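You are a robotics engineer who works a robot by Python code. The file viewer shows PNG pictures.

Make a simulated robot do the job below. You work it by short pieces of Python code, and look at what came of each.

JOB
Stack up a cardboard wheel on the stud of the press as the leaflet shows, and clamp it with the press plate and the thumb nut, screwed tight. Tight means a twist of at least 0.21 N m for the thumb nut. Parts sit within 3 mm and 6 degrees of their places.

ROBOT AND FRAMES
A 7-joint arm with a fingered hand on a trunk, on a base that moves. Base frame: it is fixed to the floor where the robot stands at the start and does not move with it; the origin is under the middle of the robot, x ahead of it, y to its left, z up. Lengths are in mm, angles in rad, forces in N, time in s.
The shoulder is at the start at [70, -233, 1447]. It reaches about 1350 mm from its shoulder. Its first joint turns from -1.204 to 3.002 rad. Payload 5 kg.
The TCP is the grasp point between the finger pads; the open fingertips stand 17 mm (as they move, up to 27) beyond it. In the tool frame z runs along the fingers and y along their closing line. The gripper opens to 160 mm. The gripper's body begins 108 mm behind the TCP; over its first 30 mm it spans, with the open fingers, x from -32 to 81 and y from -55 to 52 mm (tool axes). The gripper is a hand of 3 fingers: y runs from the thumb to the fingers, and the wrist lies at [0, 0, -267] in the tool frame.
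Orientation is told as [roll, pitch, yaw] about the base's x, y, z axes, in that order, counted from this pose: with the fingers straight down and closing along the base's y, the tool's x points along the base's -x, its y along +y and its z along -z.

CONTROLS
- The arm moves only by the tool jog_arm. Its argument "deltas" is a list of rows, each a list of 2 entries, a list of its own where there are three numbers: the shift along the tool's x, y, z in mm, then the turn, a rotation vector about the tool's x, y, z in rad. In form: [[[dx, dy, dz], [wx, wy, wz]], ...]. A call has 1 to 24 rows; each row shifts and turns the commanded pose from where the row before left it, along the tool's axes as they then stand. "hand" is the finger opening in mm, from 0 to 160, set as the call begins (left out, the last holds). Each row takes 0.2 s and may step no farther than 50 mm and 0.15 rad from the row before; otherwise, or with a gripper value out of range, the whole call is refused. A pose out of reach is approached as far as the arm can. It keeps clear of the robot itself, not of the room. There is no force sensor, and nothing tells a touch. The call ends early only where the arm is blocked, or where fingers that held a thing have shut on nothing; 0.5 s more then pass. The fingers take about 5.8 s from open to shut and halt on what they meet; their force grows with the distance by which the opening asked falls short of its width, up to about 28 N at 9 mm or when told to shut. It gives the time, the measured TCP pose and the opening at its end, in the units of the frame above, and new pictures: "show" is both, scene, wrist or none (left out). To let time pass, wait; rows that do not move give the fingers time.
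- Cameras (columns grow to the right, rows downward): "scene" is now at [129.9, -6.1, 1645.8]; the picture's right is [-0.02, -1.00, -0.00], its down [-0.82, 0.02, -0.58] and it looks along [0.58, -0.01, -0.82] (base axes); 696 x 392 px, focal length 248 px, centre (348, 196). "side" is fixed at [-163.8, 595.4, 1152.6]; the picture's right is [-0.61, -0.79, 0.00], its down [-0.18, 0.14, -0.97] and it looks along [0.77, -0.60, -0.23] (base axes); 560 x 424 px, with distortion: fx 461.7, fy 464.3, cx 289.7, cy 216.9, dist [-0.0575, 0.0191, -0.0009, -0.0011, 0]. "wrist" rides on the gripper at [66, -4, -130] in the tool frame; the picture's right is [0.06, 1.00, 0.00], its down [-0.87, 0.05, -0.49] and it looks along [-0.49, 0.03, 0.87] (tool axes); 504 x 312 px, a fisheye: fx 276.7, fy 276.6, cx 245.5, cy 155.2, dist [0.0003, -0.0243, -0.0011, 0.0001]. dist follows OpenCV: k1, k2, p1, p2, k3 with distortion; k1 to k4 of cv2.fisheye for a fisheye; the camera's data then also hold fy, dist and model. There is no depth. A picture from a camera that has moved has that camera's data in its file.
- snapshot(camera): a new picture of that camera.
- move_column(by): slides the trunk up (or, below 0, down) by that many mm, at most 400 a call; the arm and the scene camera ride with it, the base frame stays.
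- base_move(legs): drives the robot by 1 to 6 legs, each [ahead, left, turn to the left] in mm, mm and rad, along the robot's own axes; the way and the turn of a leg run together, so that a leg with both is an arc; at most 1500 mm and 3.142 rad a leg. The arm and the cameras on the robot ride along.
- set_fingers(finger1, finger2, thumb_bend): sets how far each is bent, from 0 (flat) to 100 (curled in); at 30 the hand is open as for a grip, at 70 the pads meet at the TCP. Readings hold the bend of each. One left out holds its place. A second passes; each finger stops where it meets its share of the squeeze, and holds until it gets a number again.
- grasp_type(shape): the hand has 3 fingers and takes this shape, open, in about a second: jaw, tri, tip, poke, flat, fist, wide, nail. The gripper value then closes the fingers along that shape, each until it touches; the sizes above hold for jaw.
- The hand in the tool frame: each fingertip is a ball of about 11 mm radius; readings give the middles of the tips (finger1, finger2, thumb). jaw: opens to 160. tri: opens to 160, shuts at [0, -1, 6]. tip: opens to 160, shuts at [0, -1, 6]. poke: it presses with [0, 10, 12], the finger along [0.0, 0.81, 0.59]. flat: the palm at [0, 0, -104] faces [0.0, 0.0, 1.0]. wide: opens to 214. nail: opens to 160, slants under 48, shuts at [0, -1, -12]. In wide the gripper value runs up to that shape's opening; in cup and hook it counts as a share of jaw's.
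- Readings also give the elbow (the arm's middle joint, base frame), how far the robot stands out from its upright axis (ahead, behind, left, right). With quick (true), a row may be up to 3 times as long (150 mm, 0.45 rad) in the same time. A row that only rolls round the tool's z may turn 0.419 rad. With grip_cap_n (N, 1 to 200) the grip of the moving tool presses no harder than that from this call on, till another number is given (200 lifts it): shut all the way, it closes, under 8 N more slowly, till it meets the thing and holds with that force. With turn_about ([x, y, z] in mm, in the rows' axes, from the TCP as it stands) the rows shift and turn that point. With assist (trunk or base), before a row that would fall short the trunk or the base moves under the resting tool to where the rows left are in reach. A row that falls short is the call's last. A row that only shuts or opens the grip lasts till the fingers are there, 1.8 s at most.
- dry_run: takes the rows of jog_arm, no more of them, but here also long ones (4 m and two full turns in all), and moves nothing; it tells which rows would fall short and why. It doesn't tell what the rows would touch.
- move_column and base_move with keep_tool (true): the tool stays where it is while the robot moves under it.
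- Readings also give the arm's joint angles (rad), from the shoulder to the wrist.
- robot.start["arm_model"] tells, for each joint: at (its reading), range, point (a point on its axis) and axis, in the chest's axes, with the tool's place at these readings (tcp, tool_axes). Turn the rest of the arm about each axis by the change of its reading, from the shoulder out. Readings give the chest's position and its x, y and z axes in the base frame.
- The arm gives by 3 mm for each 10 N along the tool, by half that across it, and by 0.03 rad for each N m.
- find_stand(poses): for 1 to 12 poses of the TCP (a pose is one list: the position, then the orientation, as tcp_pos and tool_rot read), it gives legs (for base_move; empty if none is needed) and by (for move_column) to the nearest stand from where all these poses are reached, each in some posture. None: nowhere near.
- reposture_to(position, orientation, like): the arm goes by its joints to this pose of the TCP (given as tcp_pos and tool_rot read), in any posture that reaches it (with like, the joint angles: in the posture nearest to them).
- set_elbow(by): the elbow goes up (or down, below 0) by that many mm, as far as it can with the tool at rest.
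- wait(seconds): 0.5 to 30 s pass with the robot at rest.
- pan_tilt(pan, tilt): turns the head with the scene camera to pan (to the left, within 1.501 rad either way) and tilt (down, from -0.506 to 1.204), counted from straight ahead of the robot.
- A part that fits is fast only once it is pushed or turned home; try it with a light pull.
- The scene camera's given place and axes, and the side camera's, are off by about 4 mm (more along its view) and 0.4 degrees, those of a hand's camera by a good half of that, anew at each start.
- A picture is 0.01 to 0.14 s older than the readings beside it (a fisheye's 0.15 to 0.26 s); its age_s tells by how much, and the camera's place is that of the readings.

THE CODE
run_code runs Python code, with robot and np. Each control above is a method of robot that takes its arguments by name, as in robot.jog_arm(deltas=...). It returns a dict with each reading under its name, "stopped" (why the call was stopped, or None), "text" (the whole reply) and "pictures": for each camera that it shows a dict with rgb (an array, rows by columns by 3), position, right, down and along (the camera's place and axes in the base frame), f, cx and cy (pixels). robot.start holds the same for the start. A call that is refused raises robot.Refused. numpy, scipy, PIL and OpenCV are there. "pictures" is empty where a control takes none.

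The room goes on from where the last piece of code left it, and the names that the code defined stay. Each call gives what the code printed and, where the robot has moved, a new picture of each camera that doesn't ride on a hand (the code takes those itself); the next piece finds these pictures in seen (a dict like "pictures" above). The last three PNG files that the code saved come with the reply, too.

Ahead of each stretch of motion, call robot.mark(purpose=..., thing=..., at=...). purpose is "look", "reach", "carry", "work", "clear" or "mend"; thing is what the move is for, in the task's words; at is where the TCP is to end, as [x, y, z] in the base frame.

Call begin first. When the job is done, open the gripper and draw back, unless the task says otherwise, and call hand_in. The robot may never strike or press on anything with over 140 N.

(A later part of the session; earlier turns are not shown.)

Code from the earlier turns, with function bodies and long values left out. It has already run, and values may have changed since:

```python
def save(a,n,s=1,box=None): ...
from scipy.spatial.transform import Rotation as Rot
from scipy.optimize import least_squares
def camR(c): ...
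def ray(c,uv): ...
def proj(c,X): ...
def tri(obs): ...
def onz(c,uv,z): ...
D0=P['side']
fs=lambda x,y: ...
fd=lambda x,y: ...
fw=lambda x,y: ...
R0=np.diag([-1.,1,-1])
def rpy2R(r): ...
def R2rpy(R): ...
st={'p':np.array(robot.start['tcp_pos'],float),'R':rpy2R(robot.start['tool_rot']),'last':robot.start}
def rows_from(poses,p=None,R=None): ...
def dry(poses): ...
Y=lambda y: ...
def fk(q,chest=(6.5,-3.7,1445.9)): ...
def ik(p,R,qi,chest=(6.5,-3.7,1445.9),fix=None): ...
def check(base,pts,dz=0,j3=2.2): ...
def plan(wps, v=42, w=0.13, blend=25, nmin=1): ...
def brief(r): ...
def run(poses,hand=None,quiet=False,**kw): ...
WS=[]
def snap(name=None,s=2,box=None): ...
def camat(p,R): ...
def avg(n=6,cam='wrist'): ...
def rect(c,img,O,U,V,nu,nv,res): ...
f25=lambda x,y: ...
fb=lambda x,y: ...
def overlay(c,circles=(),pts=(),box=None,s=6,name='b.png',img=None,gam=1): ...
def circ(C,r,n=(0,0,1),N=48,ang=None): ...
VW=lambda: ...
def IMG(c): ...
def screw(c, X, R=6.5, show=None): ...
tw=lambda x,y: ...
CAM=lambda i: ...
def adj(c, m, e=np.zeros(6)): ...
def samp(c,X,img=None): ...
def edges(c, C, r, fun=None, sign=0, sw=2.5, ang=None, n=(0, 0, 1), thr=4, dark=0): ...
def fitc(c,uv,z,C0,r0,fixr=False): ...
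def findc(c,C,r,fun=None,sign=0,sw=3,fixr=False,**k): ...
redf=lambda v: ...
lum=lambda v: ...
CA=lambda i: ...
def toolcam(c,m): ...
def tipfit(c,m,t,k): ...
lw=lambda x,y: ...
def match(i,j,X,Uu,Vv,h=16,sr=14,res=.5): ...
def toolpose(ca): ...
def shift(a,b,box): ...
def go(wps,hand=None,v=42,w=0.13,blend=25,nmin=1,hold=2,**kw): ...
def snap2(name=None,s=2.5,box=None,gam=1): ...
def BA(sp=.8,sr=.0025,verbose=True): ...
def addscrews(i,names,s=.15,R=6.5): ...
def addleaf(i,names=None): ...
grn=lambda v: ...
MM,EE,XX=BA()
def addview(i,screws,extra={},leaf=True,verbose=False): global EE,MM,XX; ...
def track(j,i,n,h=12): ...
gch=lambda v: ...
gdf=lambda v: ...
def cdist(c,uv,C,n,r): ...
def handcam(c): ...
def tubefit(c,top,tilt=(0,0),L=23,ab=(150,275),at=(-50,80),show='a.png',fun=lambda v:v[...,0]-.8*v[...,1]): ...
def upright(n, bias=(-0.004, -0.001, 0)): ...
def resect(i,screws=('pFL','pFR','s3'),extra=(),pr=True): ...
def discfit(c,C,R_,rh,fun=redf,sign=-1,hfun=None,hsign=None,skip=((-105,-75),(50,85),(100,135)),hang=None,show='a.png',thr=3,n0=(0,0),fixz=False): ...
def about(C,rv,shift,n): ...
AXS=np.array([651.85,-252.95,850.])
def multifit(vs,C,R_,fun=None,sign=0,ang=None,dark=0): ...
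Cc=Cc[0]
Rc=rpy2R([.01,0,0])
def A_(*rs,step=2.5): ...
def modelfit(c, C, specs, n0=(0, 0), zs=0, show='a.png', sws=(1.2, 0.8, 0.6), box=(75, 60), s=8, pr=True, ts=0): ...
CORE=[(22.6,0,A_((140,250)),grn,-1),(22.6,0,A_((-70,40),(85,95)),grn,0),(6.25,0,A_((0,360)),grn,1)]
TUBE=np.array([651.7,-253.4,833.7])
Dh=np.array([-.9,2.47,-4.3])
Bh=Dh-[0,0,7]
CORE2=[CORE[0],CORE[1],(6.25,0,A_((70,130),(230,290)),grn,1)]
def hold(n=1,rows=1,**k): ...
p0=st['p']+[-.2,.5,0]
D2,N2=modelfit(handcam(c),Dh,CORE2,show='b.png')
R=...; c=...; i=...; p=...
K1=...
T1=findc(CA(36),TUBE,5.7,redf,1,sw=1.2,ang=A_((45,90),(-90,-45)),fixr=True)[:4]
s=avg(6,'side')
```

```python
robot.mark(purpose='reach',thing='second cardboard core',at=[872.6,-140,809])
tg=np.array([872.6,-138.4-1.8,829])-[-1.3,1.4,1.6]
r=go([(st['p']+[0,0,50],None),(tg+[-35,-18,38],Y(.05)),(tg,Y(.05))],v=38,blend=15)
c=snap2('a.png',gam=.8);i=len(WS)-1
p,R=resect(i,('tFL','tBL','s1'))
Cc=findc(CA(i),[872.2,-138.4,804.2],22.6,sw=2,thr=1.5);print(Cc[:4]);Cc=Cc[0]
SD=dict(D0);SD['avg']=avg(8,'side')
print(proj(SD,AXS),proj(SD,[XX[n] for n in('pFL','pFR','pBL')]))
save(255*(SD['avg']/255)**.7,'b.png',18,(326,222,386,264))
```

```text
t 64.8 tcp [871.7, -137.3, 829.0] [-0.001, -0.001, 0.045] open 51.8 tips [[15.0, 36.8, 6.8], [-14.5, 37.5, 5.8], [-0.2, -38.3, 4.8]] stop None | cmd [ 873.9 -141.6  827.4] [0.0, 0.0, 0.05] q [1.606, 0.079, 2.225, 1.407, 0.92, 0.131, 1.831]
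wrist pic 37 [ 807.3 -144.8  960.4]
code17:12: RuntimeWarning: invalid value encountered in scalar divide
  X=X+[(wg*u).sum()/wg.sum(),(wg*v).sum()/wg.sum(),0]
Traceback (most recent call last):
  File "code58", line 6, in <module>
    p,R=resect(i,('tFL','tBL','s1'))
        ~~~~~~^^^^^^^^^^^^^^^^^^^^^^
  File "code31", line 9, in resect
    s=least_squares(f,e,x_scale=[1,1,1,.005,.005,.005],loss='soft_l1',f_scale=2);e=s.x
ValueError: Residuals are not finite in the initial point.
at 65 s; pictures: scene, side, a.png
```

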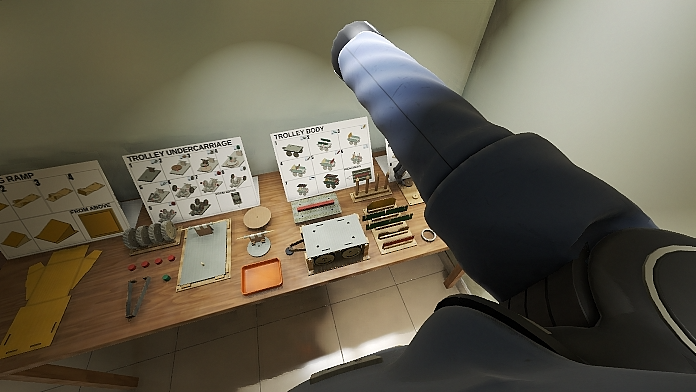

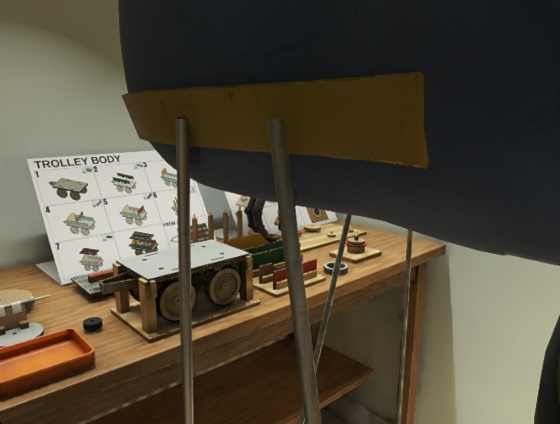

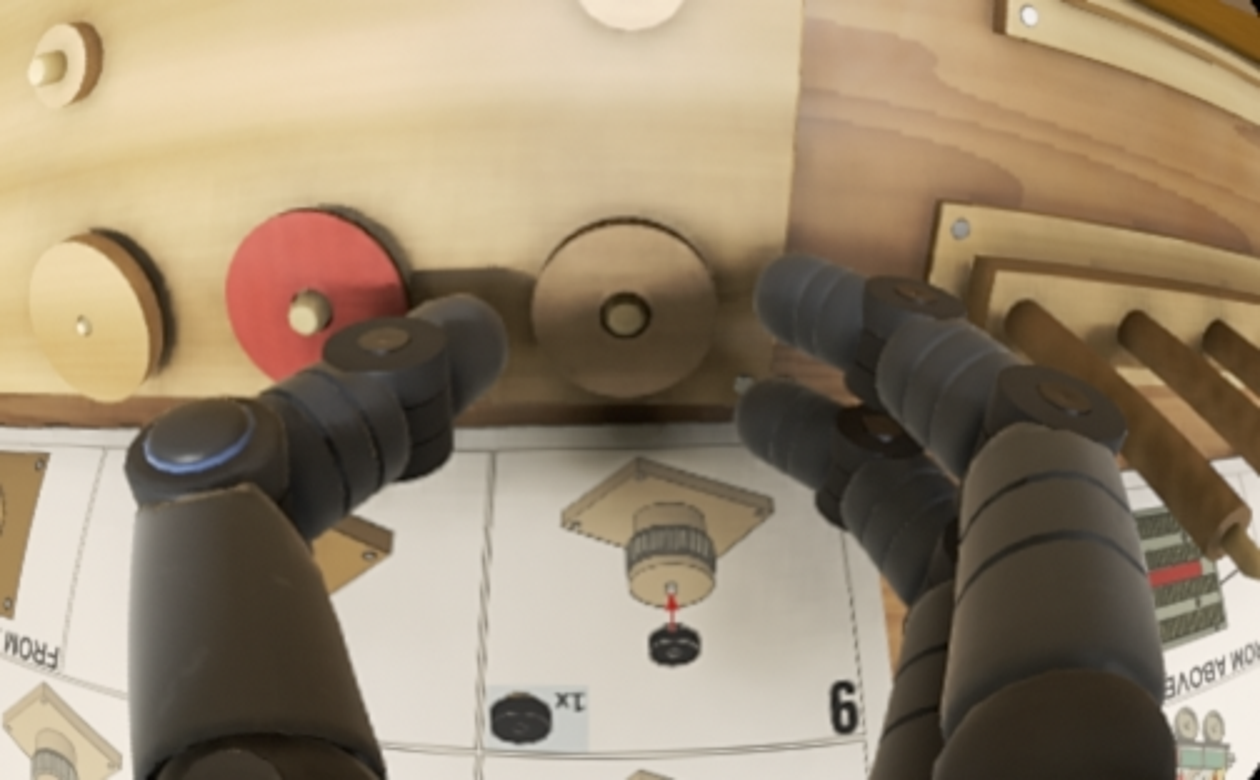

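```python
Dh,Dn=modelfit(handcam(WS[37]),[-.5,0,-25],CORE,sws=(2.5,1.2,.7),show=None)
SD=dict(D0);SD['avg']=avg(8,'side')
print(proj(SD,AXS),proj(SD,[XX[n] for n in('pFL','pFR','pBL')]))
# side camera: take out its pointing error with the press's screws
obs=np.array([[320+497/14-.5,205+752/14-.5],[320+812/14-.5,205+648/14-.5],[320+173/14-.5,205+663/14-.5]])
Xs=np.array([XX[n] for n in('pFL','pFR','pBL')])
o=least_squares(lambda e:np.r_[(proj(adj(D0,np.zeros(6),np.r_[0,0,0,e]),Xs)-obs).ravel(),e*20],np.zeros(3));print(o.fun.round(2))
SC=adj(D0,np.zeros(6),np.r_[0,0,0,o.x])
def side(circles,name='b.png'):
    SC['avg']=avg(8,'side');a=overlay(SC,[],[],(336,222,378,262),16,None,gam=.7);b=overlay(SC,circles,[],(336,222,378,262),16,None,gam=.7);save(np.hstack([a,b]),name)
side([circ([651.3,-253.9,813.5],27.15),circ([652,-253.4,820.5],22.6),circ(TUBE,5.7,N=12),circ(AXS,3,N=8)])
```

```text
centre [ -0.64  -0.12 -24.05] tilt [-0.49  0.04] res [(44, 0.07), (43, -0.05), (144, -0.02)]
[355.18 227.7 ] [[354.26 256.82]
 [377.2  248.97]
 [331.68 250.22]]
[-0.33  0.23  0.12 -0.17  0.22 -0.05 -0.06 -0.04  0.03]
at 65 s; pictures: b.png
```

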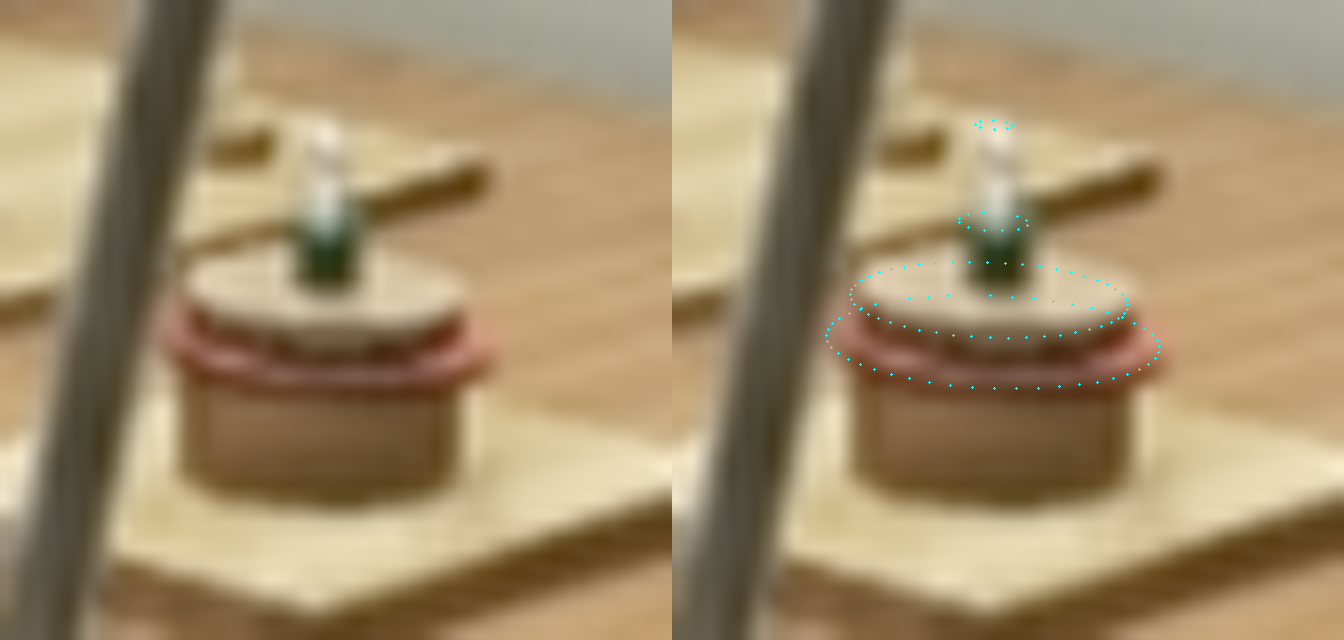

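```python
d=Rot.from_euler('z',.05).apply(Dh-[-.8,2.0,-5.0])
r=go([(st['p']+d,None)],v=12,hold=1)
c=snap2();Dh,Dn=modelfit(handcam(c),[-.8,2,-5],CORE,sws=(2.5,1.2,.7),show=None)
assert np.abs(Dh-[-.8,2,-5]).max()<1.8
r=run([(st['p'],st['R'])]*3,hand=0,grip_cap_n=12)
c=snap2();Dh,Dn=modelfit(handcam(c),Dh,CORE,show='b.png')
robot.mark(purpose='carry',thing='second cardboard core',at=[652.5,-256,835])
OFFP=np.array([-1.3,1.0,1.9])
tgt=np.r_[TUBE[:2],850+13]-Rc@R0@Dh-OFFP
pl=plan([(st['p']+[0,0,20],None)],v=10)
r=run(pl,quiet=True)
r=go([([848,-153,862],None),(tgt+[12,6,10],Rc),(tgt,Rc)],v=35,blend=15)
c=snap2();i=len(WS)-1;p,R=resect(i)
Dh,Dn=modelfit(handcam(c),Dh,CORE);print('core-tube',p+R@R0@(Dh-7.5*Dn)-TUBE,np.degrees(R@R0@Dn)[:2])
```

```text
t 66.1 tcp [872.2, -140.2, 810.0] [-0.001, -0.003, 0.048] open 51.8 tips [[15.0, 36.8, 6.8], [-14.5, 37.5, 5.8], [-0.2, -38.3, 4.8]] stop None | cmd [ 874.17 -143.71  808.35] [0.0, 0.0, 0.05] q [1.581, 0.089, 2.236, 1.381, 0.908, 0.122, 1.84]
wrist pic 38 [ 807.6 -147.8  940.5]
centre [-1.01  3.36 -6.47] tilt [-0.23 -0.41] res [(44, 0.07), (45, -0.06), (144, -0.02)]
t 68.2 tcp [872.2, -140.2, 809.9] [-0.001, -0.003, 0.048] open 36.9 tips [[14.8, 29.1, 5.6], [-14.5, 28.3, 5.7], [-0.1, -29.9, 5.0]] stop None | cmd [ 874.17 -143.71  808.35] [0.0, 0.0, 0.05] q [1.581, 0.089, 2.236, 1.381, 0.908, 0.122, 1.84]
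wrist pic 39 [ 807.6 -147.8  940.4]
centre [ 0.17  1.92 -5.95] tilt [-1.49 -0.64] res [(44, 0.03), (37, 0.04), (144, -0.06)]
t 72.1 tcp [651.3, -253.3, 868.3] [0.012, 0.0, 0.0] open 35.6 tips [[14.7, 29.4, 6.8], [-14.5, 28.3, 5.7], [-0.1, -29.9, 5.0]] stop None | cmd [ 652.83 -256.38  867.03] [0.01, 0.0, 0.0] q [1.644, 0.183, 2.129, 1.84, 1.007, -0.077, 1.414]
wrist pic 40 [ 586.8 -258.4  999.9]
view 40 true [ 650.93 -254.12  867.71] [10.5   2.61  0.74] true-cmd [-1.9   2.26  0.68] e [-1.22 -0.74 -1.76] [-0.5   2.63  2.56] res [-0.12  0.09  0.09 -0.05  0.02 -0.13]
centre [-0.04  1.99 -5.63] tilt [-0.31 -0.23] res [(39, 0.08), (48, -0.03), (129, -0.03)]
core-tube [-0.8   1.44 20.9 ] [-0.16 -0.83]
at 72 s; pictures: scene, side, b.png, a.png
```

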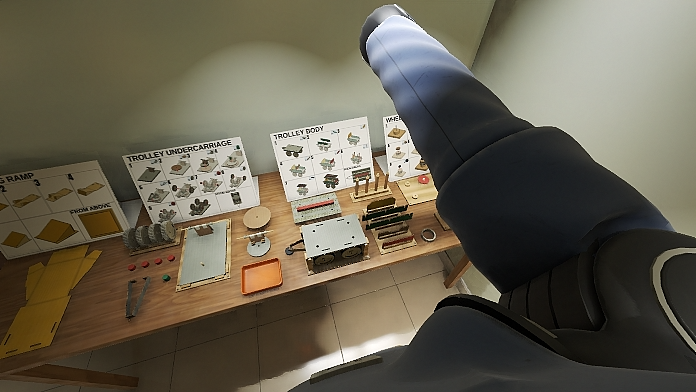

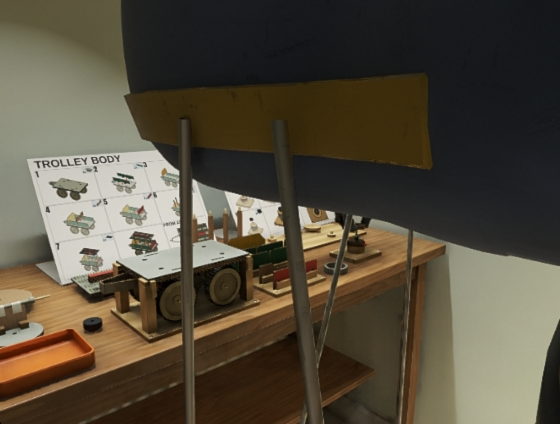

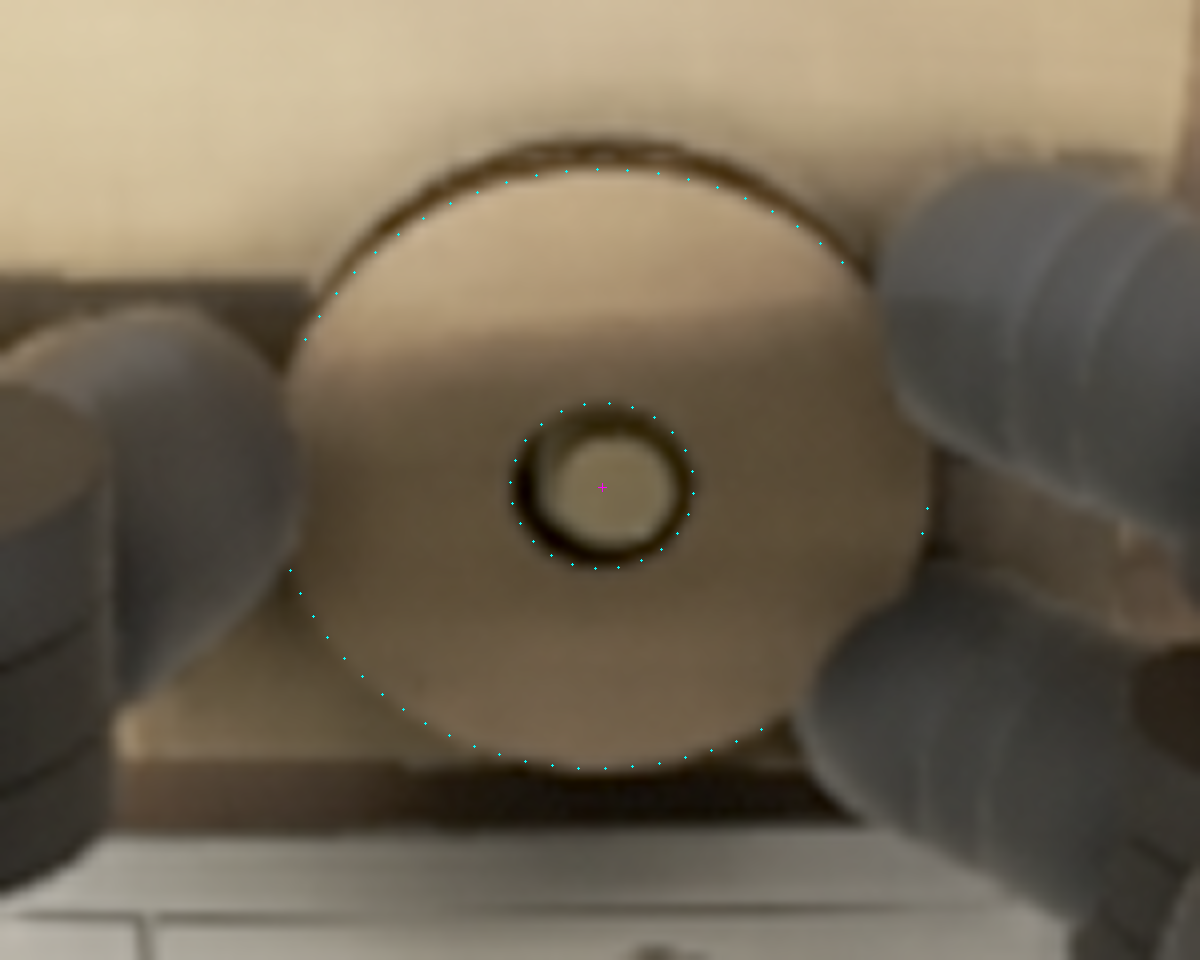

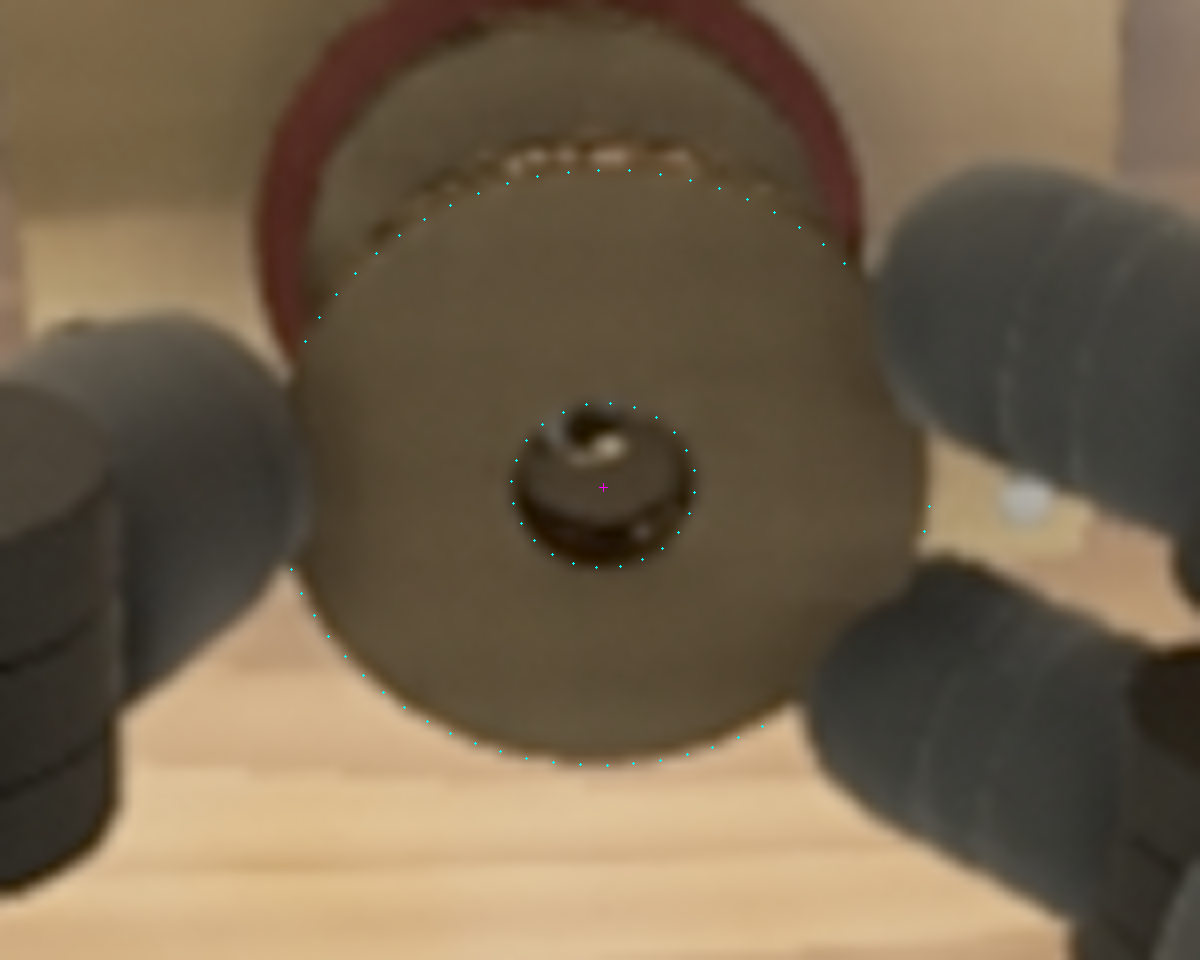

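```python
Dh=np.array([0,1.98,-5.7]);Bh=Dh-[0,0,7.5];Rc=rpy2R([.002,0,0])
OFFP=np.array([-1.4,1.3,1.8])
tg=TUBE+[0,0,1.2]-Bh-OFFP;d=tg-st['p']
r=go([(st['p']+d*[1,1,.4],Rc),(tg,Rc)],v=8,blend=2,hold=2)
c=snap2();i=len(WS)-1;p,R=resect(i)
modelfit(handcam(c),Dh,CORE2,show=None)
err=p+R@R0@Bh-TUBE;print('core-tube',err)
overlay(CA(i),[circ(TUBE,5.65,N=24),circ(AXS,3,N=12)],[],(220,115,285,180),12,'a.png',gam=.5);
```

```text
t 73.5 tcp [652.1, -253.1, 848.2] [-0.001, -0.002, -0.001] open 35.6 tips [[14.7, 29.4, 6.8], [-14.5, 28.3, 5.7], [-0.1, -29.9, 5.0]] stop None | cmd [ 653.1  -256.68  846.3 ] [0.002, 0.0, 0.0] q [1.614, 0.185, 2.15, 1.819, 0.986, -0.103, 1.433]
wrist pic 41 [ 586.3 -257.8  977.3]
view 41 true [ 652.05 -255.14  847.33] [ 2.15 -2.55  0.47] true-cmd [-1.05  1.54  1.03] e [-0.28 -1.25  0.15] [0.84 1.28 1.26] res [-0.11  0.03  0.03 -0.    0.1  -0.06]
centre [ 0.37  2.06 -6.69] tilt [-1.84  0.15] res [(32, 0.05), (48, -0.0), (48, -0.11)]
core-tube [0.38 0.27 0.43]
at 74 s; pictures: scene, side, a.png
```

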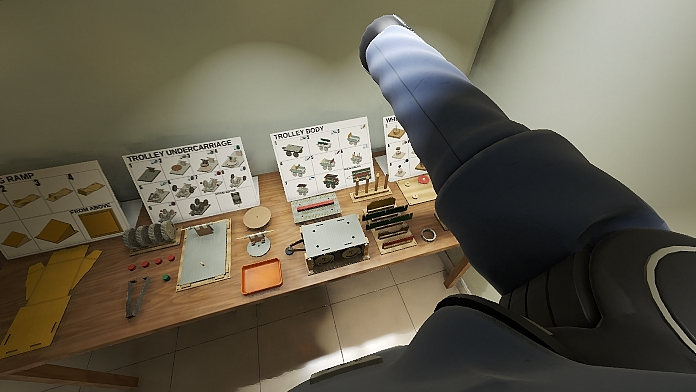

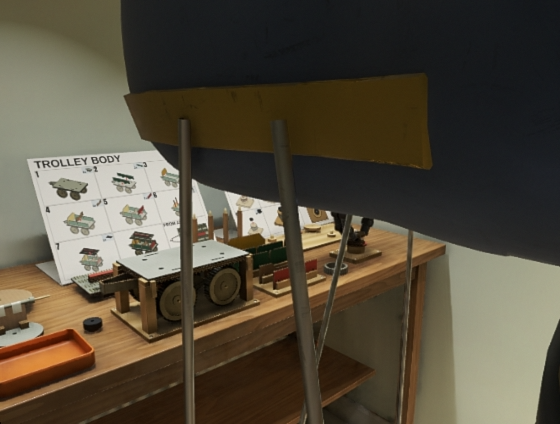

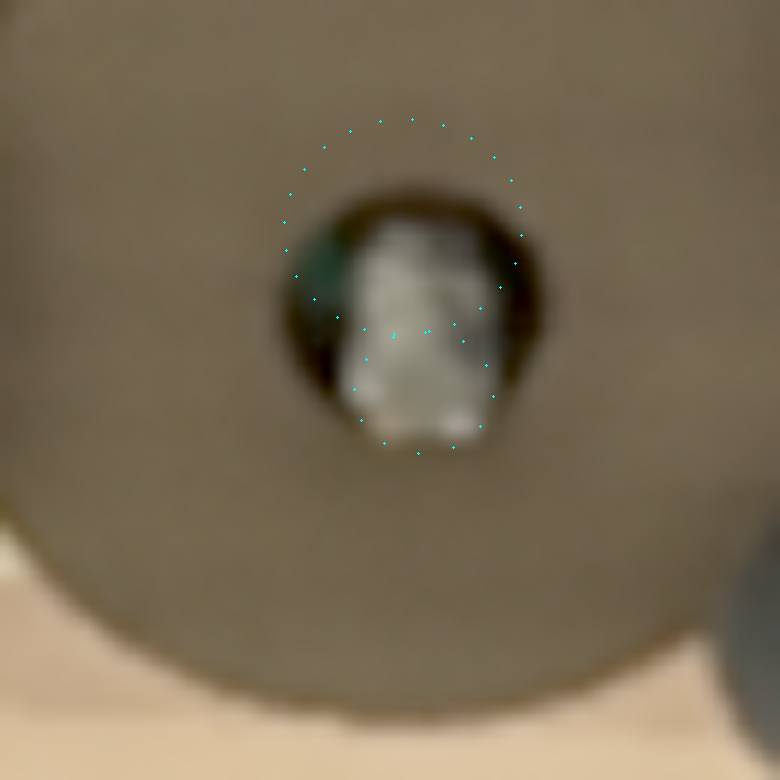

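```python
p0=st['p']+[-.25,-.3,0]
r=run([(p0-[0,0,z],st['R']) for z in (.5,1.8,3.5,3.5)])
c=snap2();i=len(WS)-1;p,R=resect(i)
modelfit(handcam(c),Dh,CORE2,show='b.png')
print('core-tube',p+R@R0@Bh-TUBE)
```

```text
t 74.7 tcp [650.9, -256.1, 844.6] [-0.001, -0.002, -0.001] open 35.6 tips [[14.7, 29.4, 6.8], [-14.5, 28.3, 5.7], [-0.1, -29.9, 5.0]] stop None | cmd [ 652.85 -256.98  842.8 ] [0.002, 0.0, 0.0] q [1.609, 0.188, 2.154, 1.813, 0.984, -0.106, 1.435]
wrist pic 42 [ 585.2 -260.   974.8]
view 42 true [ 651.53 -255.86  843.85] [ 1.66 -2.84  0.82] true-cmd [-1.32  1.12  1.05] e [ 0.27  0.28 -0.85] [2.43 0.48 0.45] res [-0.13  0.03  0.11 -0.01  0.06 -0.02]
centre [ 0.06  2.13 -5.96] tilt [-0.89  0.28] res [(37, 0.13), (48, -0.03), (48, -0.13)]
core-tube [-0.13 -0.45 -3.05]
at 75 s; pictures: scene, side, b.png
```

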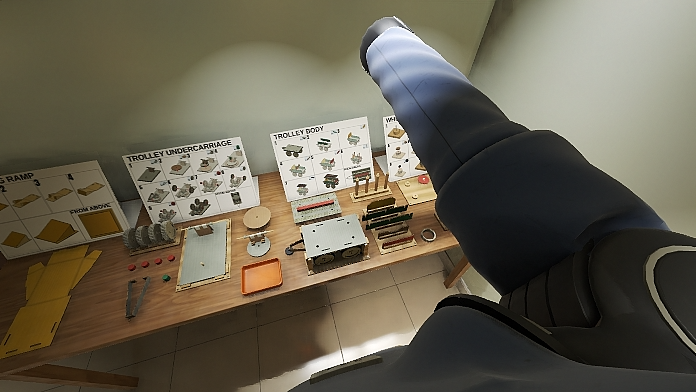

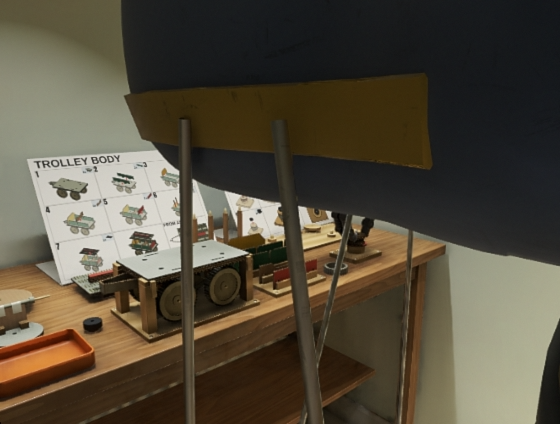

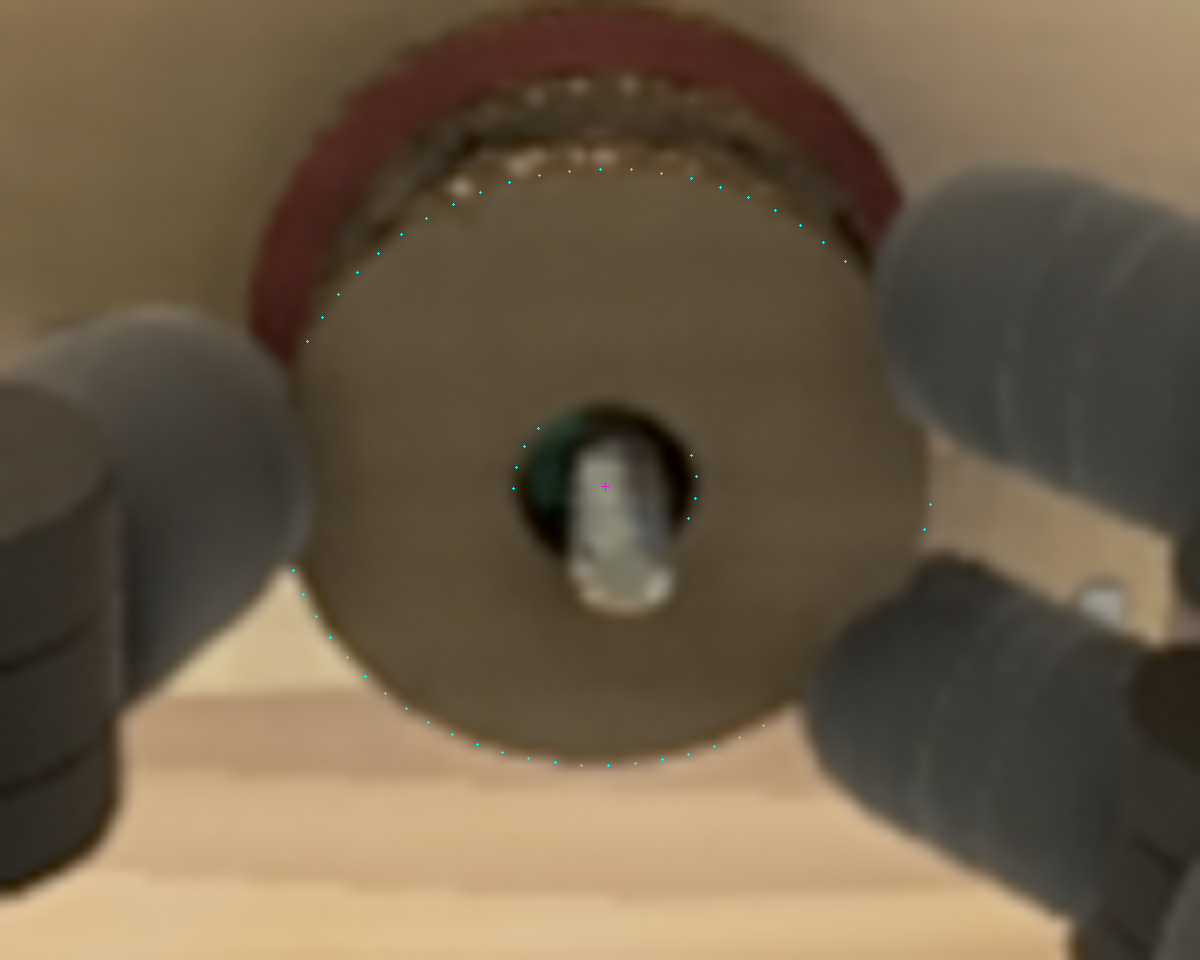

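```python
p0=st['p']+[.1,.5,0]
r=run([(p0-[0,0,z],st['R']) for z in (2,5,8,9.8,9.8)])
c=snap2();i=len(WS)-1;p,R=resect(i)
D2,N2=modelfit(handcam(c),Dh,CORE2,show=None);print('top of core',p+R@R0@D2)
robot.mark(purpose='clear',thing='second cardboard core',at=[652,-255,835])
r=run([(st['p'],st['R'])]*1,hand=52)
c=snap2();i=len(WS)-1;p,R=resect(i)
K2,_=modelfit(CA(i),[651.7,-253.3,829],[(22.6,0,A_((90,270)),grn,-1),(22.6,0,A_((-70,70)),grn,1)],ts=100)
T1=findc(CA(i),TUBE,5.7,redf,1,sw=1.2,ang=A_((45,90),(-90,-45)),fixr=True)[:4];print(T1)
xr=multifit((0,1,8),XX['ring'],22.9,lum,1)
ims=[]
for j in (1,8,36):
    ca=CA(j);u=proj(ca,xr[:3]).round().astype(int);u[1]=max(u[1],42)
    ims.append(overlay(ca,[circ(xr[:3],xr[3]),circ(xr[:3],29),circ(xr[:3]-[0,0,15],xr[3])],[],(u[0]-42,u[1]-42,u[0]+42,u[1]+42),6,None,gam=.7))
save(np.hstack(ims),'b.png')
```

```text
t 75.7 tcp [650.8, -255.0, 836.3] [0.001, -0.002, -0.001] open 35.6 tips [[14.7, 29.4, 6.8], [-14.5, 28.3, 5.7], [-0.1, -29.9, 5.0]] stop None | cmd [ 652.95 -256.48  833.  ] [0.002, 0.0, 0.0] q [1.597, 0.19, 2.164, 1.803, 0.979, -0.113, 1.44]
wrist pic 43 [ 584.5 -259.   965.6]
view 43 true [ 651.28 -255.56  835.29] [ 3.36 -2.7   0.86] true-cmd [-1.67  0.92  2.29] e [ 0.73 -0.66 -0.2 ] [ 1.57 -0.03  1.11] res [-0.15 -0.02  0.08  0.05  0.1  -0.01]
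centre [-0.24  2.17 -4.65] tilt [ 0.79 -0.26] res [(43, 0.03), (48, -0.06), (47, 0.06)]
top of core [ 651.05 -253.38  830.65]
t 76.9 tcp [652.5, -253.1, 834.6] [0.001, 0.0, -0.001] open 50.9 tips [[14.8, 37.9, 7.1], [-15.1, 36.2, 6.1], [-0.8, -37.7, 5.0]] stop None | cmd [ 652.95 -256.48  833.  ] [0.002, 0.0, 0.0] q [1.597, 0.19, 2.164, 1.801, 0.979, -0.112, 1.442]
wrist pic 44 [ 585.  -258.3  965.1]
view 44 true [ 651.48 -255.22  834.59] [ 2.24 -2.62  0.21] true-cmd [-1.47  1.26  1.59] e [ 0.44 -0.82 -0.4 ] [ 1.27  0.29 -0.47] res [-0.14  0.02  0.07 -0.01  0.08 -0.  ]
centre [ 651.14 -252.86  830.79] tilt [ 0.14 -0.06] res [(65, 0.02), (55, -0.02)]
(array([ 652.25, -253.06,  833.7 ]), np.float64(5.7), 35, 0.021071403740933192)
[ 592.39 -126.45  794.81   22.91] 0.114
at 77 s; pictures: scene, side, a.png, b.png
```

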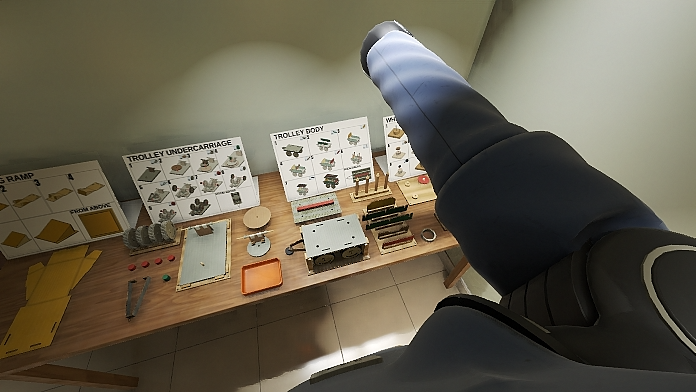

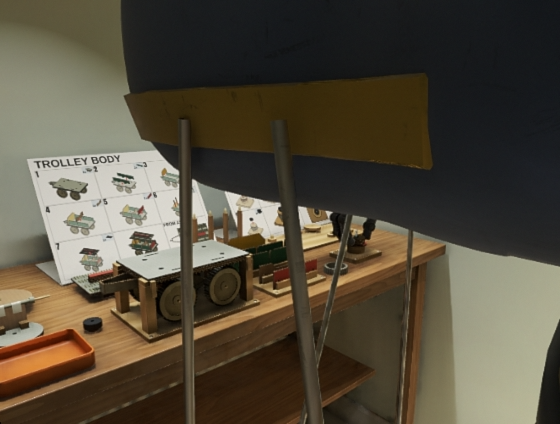

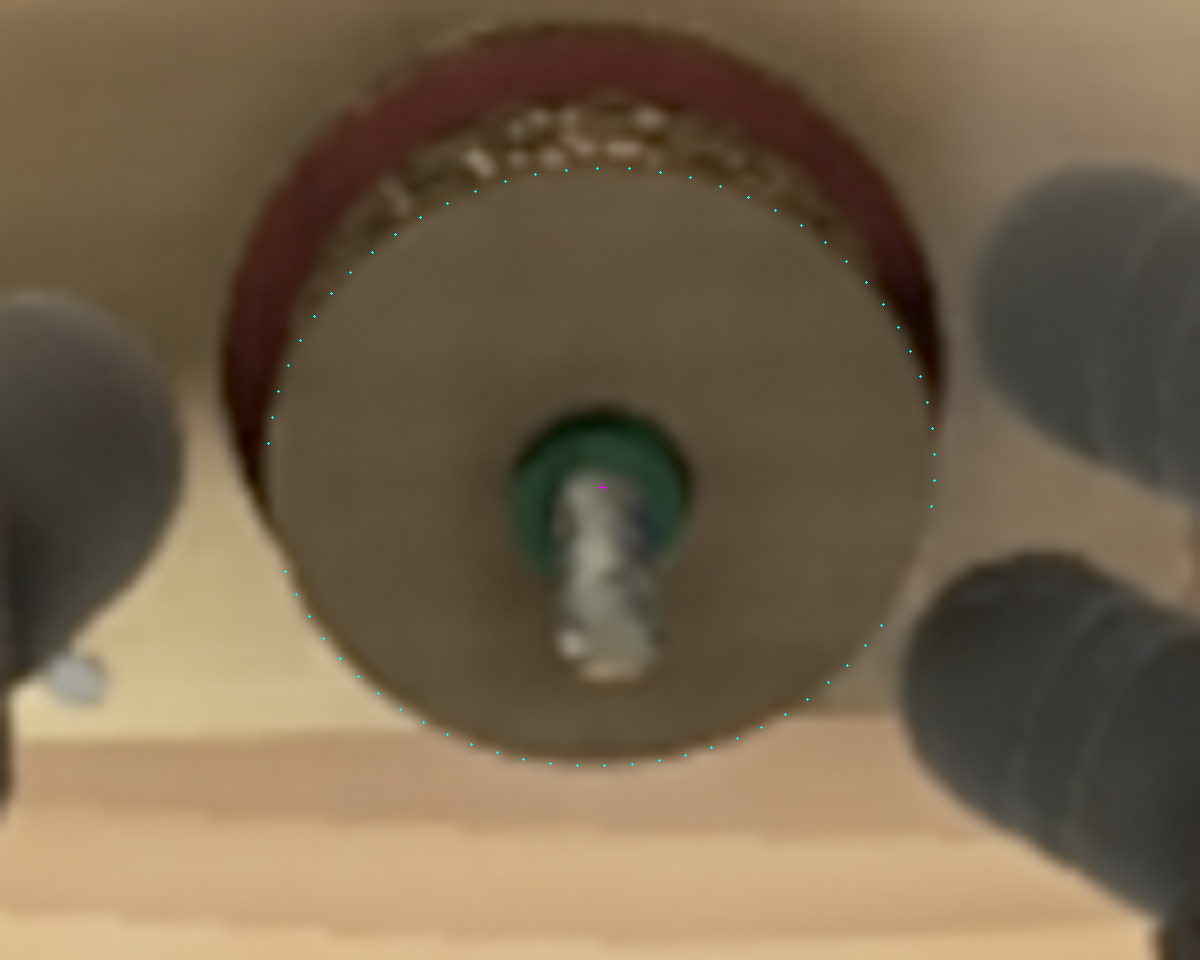

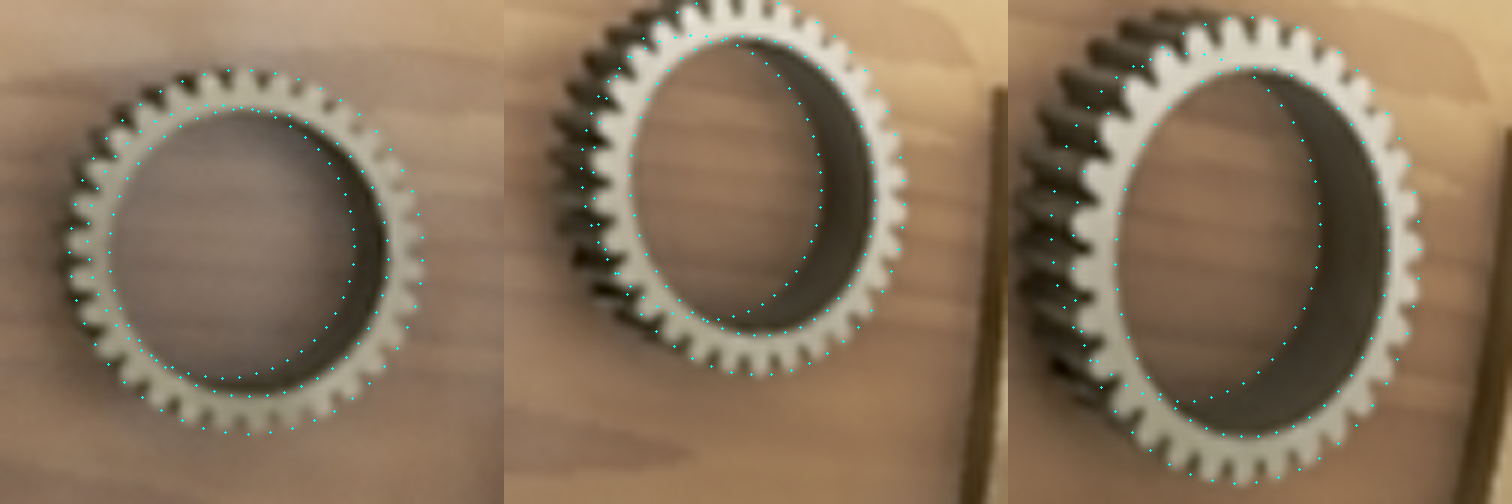

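```python
print(tri([(CA(1),f25(1003,120)),(CA(8),f25(1108,92)),(CA(0),fw(416,286))]))
print(tri([(CA(1),f25(990,225)),(CA(8),f25(1097,196)),(CA(0),fw(405,342))]))
print(onz(CA(1),f25(985,5),779.5),onz(CA(0),fw(330,143),779.5))
print(dry([(st['p']+[0,0,45],st['R']),([592,-126,850],Y(1.0)),([592,-126,799],Y(1.0))]))
print(dry([(st['p']+[0,0,45],st['R']),([592,-126,850],Y(-1.0)),([592,-126,799],Y(-1.0))]))
```

```text
(array([585.86, -59.1 , 800.91]), [array([1.1, 4.3]), array([3.5, 4.8]), array([-1.7, -7.1])])
(array([629.49, -55.7 , 802.16]), [array([1.1, 4.7]), array([3.6, 5.3]), array([-1.4, -7.7])])
[535.7  -64.83 779.5 ] [ 520.49 -137.72  779.5 ]
every row is in reach
fingertips at the last pose, as now bent (base frame): [[551.0, -116.0, 794.0], [568.0, -91.0, 795.0], [622.0, -144.0, 796.0]]
every row is in reach
fingertips at the last pose, as now bent (base frame): [[613.0, -91.0, 794.0], [629.0, -117.0, 795.0], [558.0, -144.0, 796.0]]
at 77 s; pictures: scene, side
```

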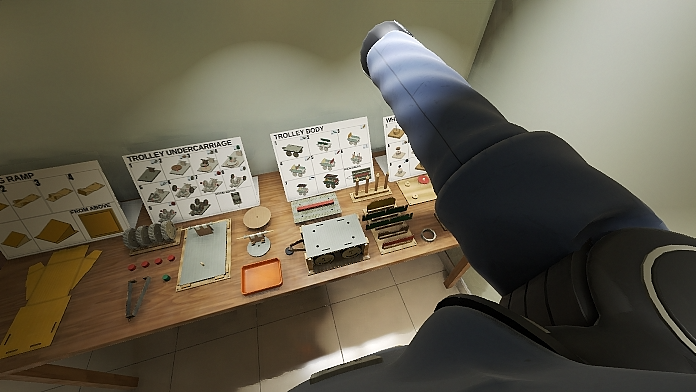

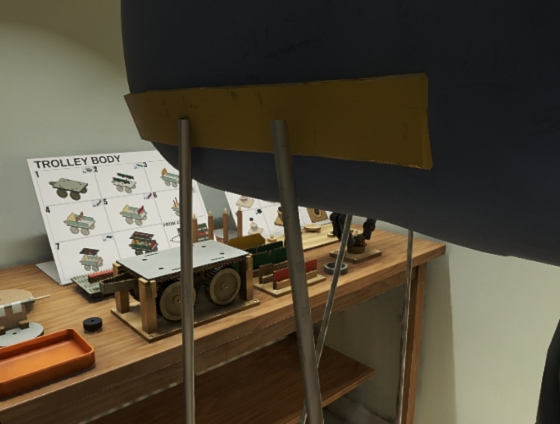

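```python
robot.mark(purpose='reach',thing='tread ring',at=[593.5,-127,800.5])
Rz=lambda a:Rot.from_euler('z',a).as_matrix()
tg=np.array([592.4,-126.45,824])-Rz(1.0)@[-.5,1.3,0]-[-1.4,1.3,1.6]
r=go([(st['p']+[0,0,48],None),(tg+[10,-25,42],Y(.85)),(tg,Y(1.0))],hand=66,v=32,w=.13,blend=15)
c=snap2('b.png',gam=.8);i=len(WS)-1
RING=[(22.9,0,A_((0,360)),lum,1)]
Dh,Dn=modelfit(handcam(c),[-.5,1.3,-29],RING,sws=(3,1.5,.8))
```

```text
t 79.8 tcp [593.8, -125.7, 824.7] [-0.002, -0.002, 1.001] open 64.9 tips [[15.0, 43.8, 7.3], [-14.5, 42.6, 6.0], [-0.2, -44.7, 5.2]] stop None | cmd [ 595.16 -128.03  822.4 ] [0.0, 0.0, 1.0] q [1.517, -0.07, 2.149, 2.026, 1.058, -0.302, 0.497]
wrist pic 45 [ 560.8 -183.8  955.1]
centre [ -0.34   1.65 -28.67] tilt [ 0.96 -0.07] res [(144, -0.0)]
at 80 s; pictures: scene, side, b.png, a.png
```

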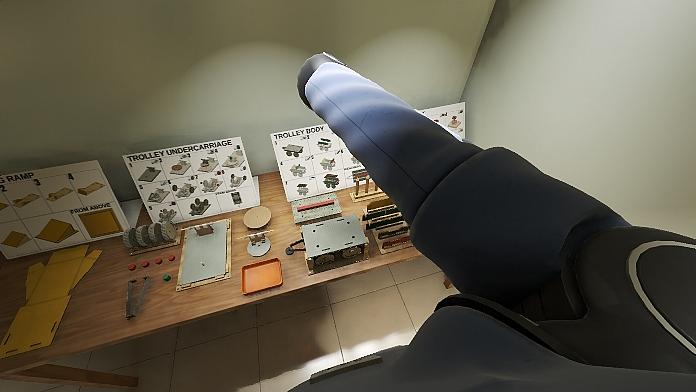

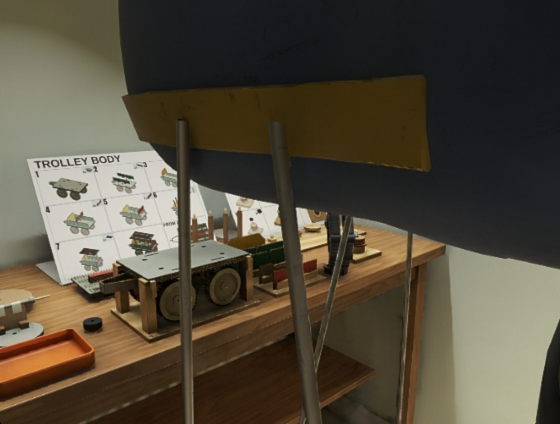

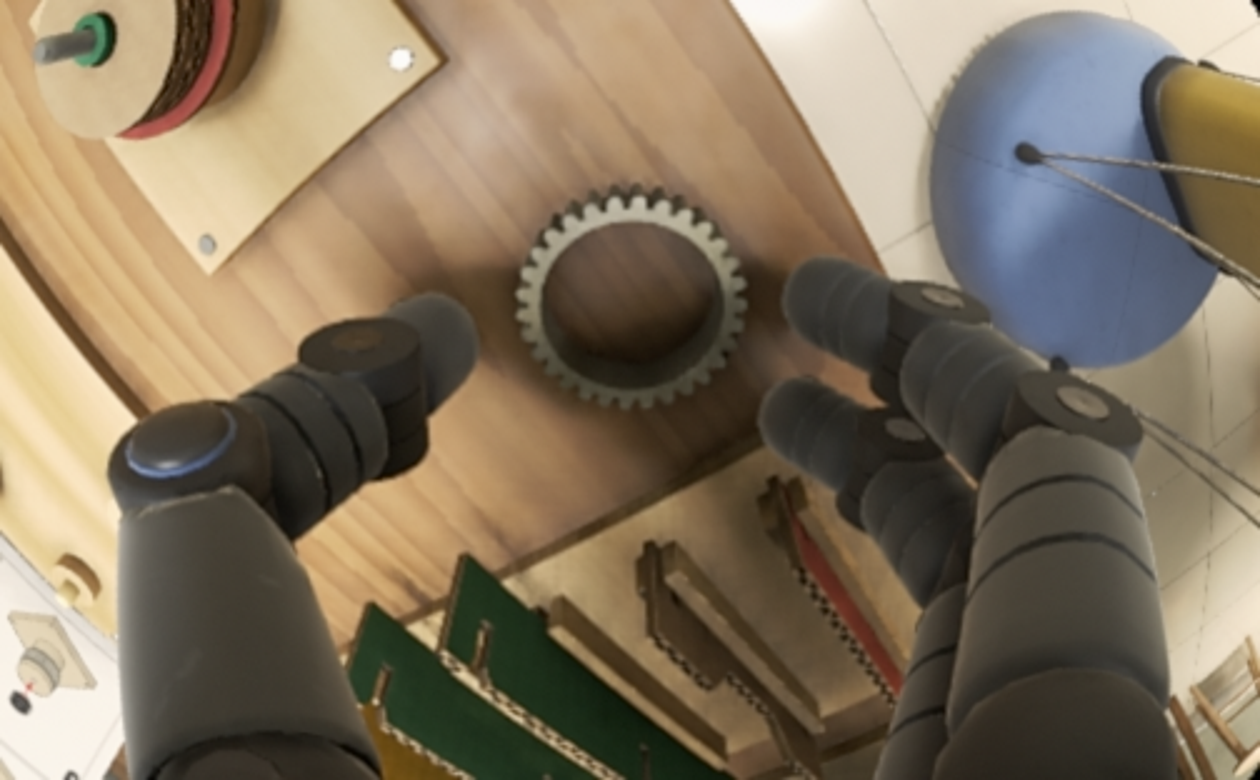

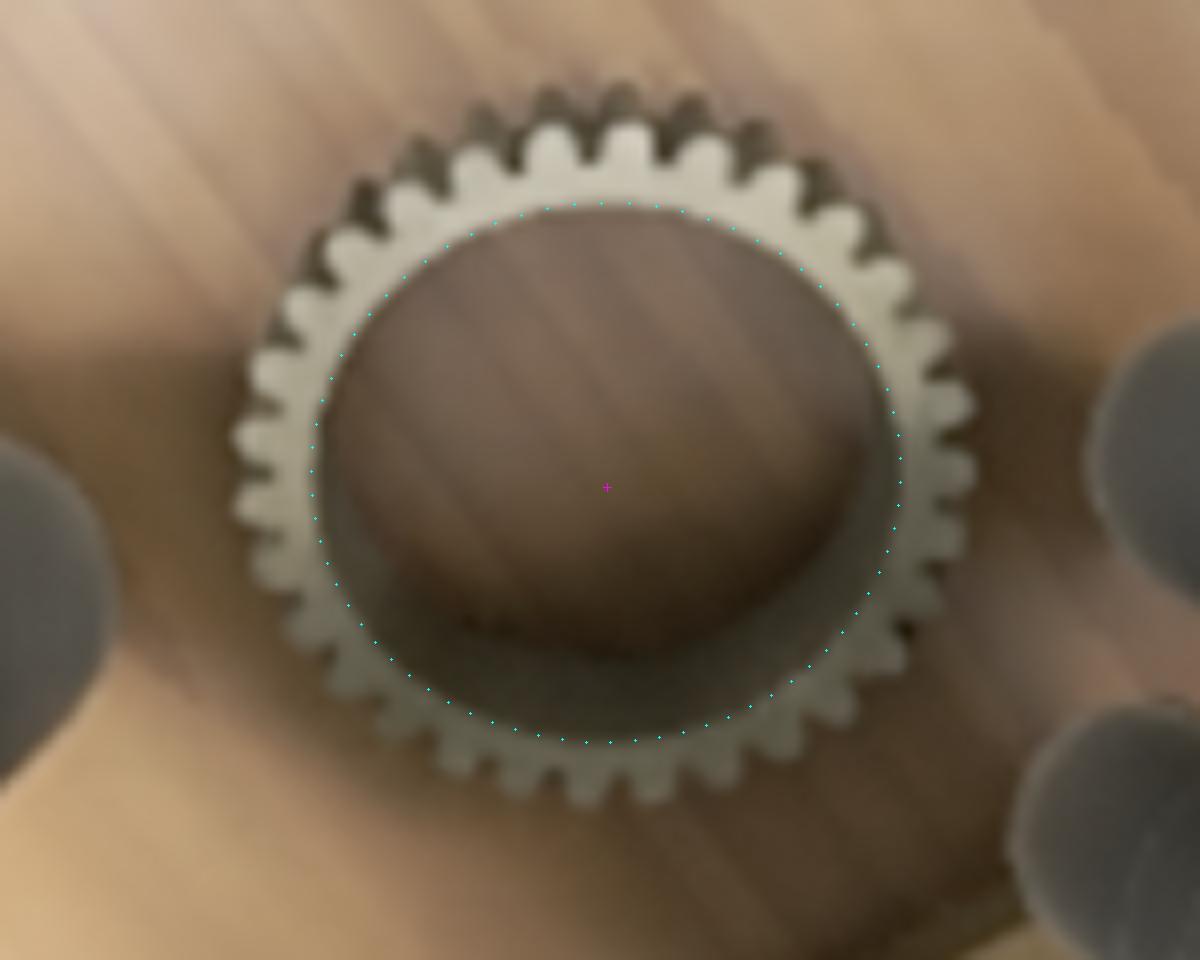

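```python
p,R=resect(45,('pFL','pBL'),[(xr[:3],proj(handcam(WS[45]),Dh))])
print('ring in hand',R0@R.T@(xr[:3]-p))
xk=multifit((44,45),K2,22.6,grn,-1,A_((90,250)))
ca=CA(45)
overlay(ca,[circ(xk[:3],22.6),circ([651.3,-253.9,814.3],27.15),circ(TUBE,5.7,N=20),circ(AXS,3,N=12)],[],(0,0,120,70),10,'b.png',gam=.8)
d=Rz(1.0)@(Dh-[-.5,1.5,-5.0])
r=go([(st['p']+d,None)],v=12,hold=1)
c=snap2();Dh,Dn=modelfit(handcam(c),[-.5,1.5,-5],RING,sws=(3,1.5,.8),show=None)
p,R=resect(len(WS)-1,('pFL','pBL'),[(xr[:3],proj(handcam(c),Dh))]);print('ring in hand',R0@R.T@(xr[:3]-p))
assert np.abs(Dh-[-.5,1.5,-5]).max()<2
r=run([(st['p'],st['R'])]*2,hand=0,grip_cap_n=12)
c=snap2();Dh,Dn=modelfit(handcam(c),Dh,RING,sws=(2,1.2,.8))
```

```text
view 45 true [ 593.7  -127.54  824.61] [  -1.82   -2.62 1001.94] true-cmd [-1.46  0.49  2.21] e [ 0.16 -1.19 -0.35] [-0.33  1.48 -0.07] res [-0.15  0.06  0.07 -0.12  0.07  0.01]
ring in hand [  0.14   1.75 -29.8 ]
[ 651.32 -252.85  830.44   22.64] 0.087
t 80.9 tcp [593.2, -124.2, 801.1] [-0.002, -0.002, 1.001] open 64.9 tips [[15.0, 43.8, 7.3], [-14.5, 42.6, 6.0], [-0.2, -44.7, 5.2]] stop None | cmd [ 595.13 -127.82  798.73] [0.0, 0.0, 1.0] q [1.484, -0.066, 2.169, 1.993, 1.04, -0.325, 0.527]
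wrist pic 46 [ 561.3 -183.6  929.8]
centre [-0.65  1.22 -6.41] tilt [0.36 0.24] res [(144, -0.01)]
view 46 true [ 593.64 -126.95  801.94] [ -2.1   -1.34 999.25] true-cmd [-1.49  0.86  3.21] e [-0.5  -0.56  2.35] [ 0.79  1.92 -1.17] res [-0.15  0.03  0.01 -0.18  0.14  0.09]
ring in hand [-0.26  1.34 -7.12]
t 82.3 tcp [593.1, -124.1, 801.2] [-0.002, -0.002, 1.001] open 50.5 tips [[16.2, 36.1, 5.8], [-14.3, 34.5, 6.0], [-0.1, -36.7, 5.2]] stop None | cmd [ 595.13 -127.82  798.73] [0.0, 0.0, 1.0] q [1.484, -0.066, 2.169, 1.993, 1.04, -0.325, 0.527]
wrist pic 47 [ 561.1 -183.5  929.9]
centre [-0.91  1.59 -3.86] tilt [1.04 0.02] res [(144, 0.01)]
at 82 s; pictures: scene, side, b.png, a.png
```

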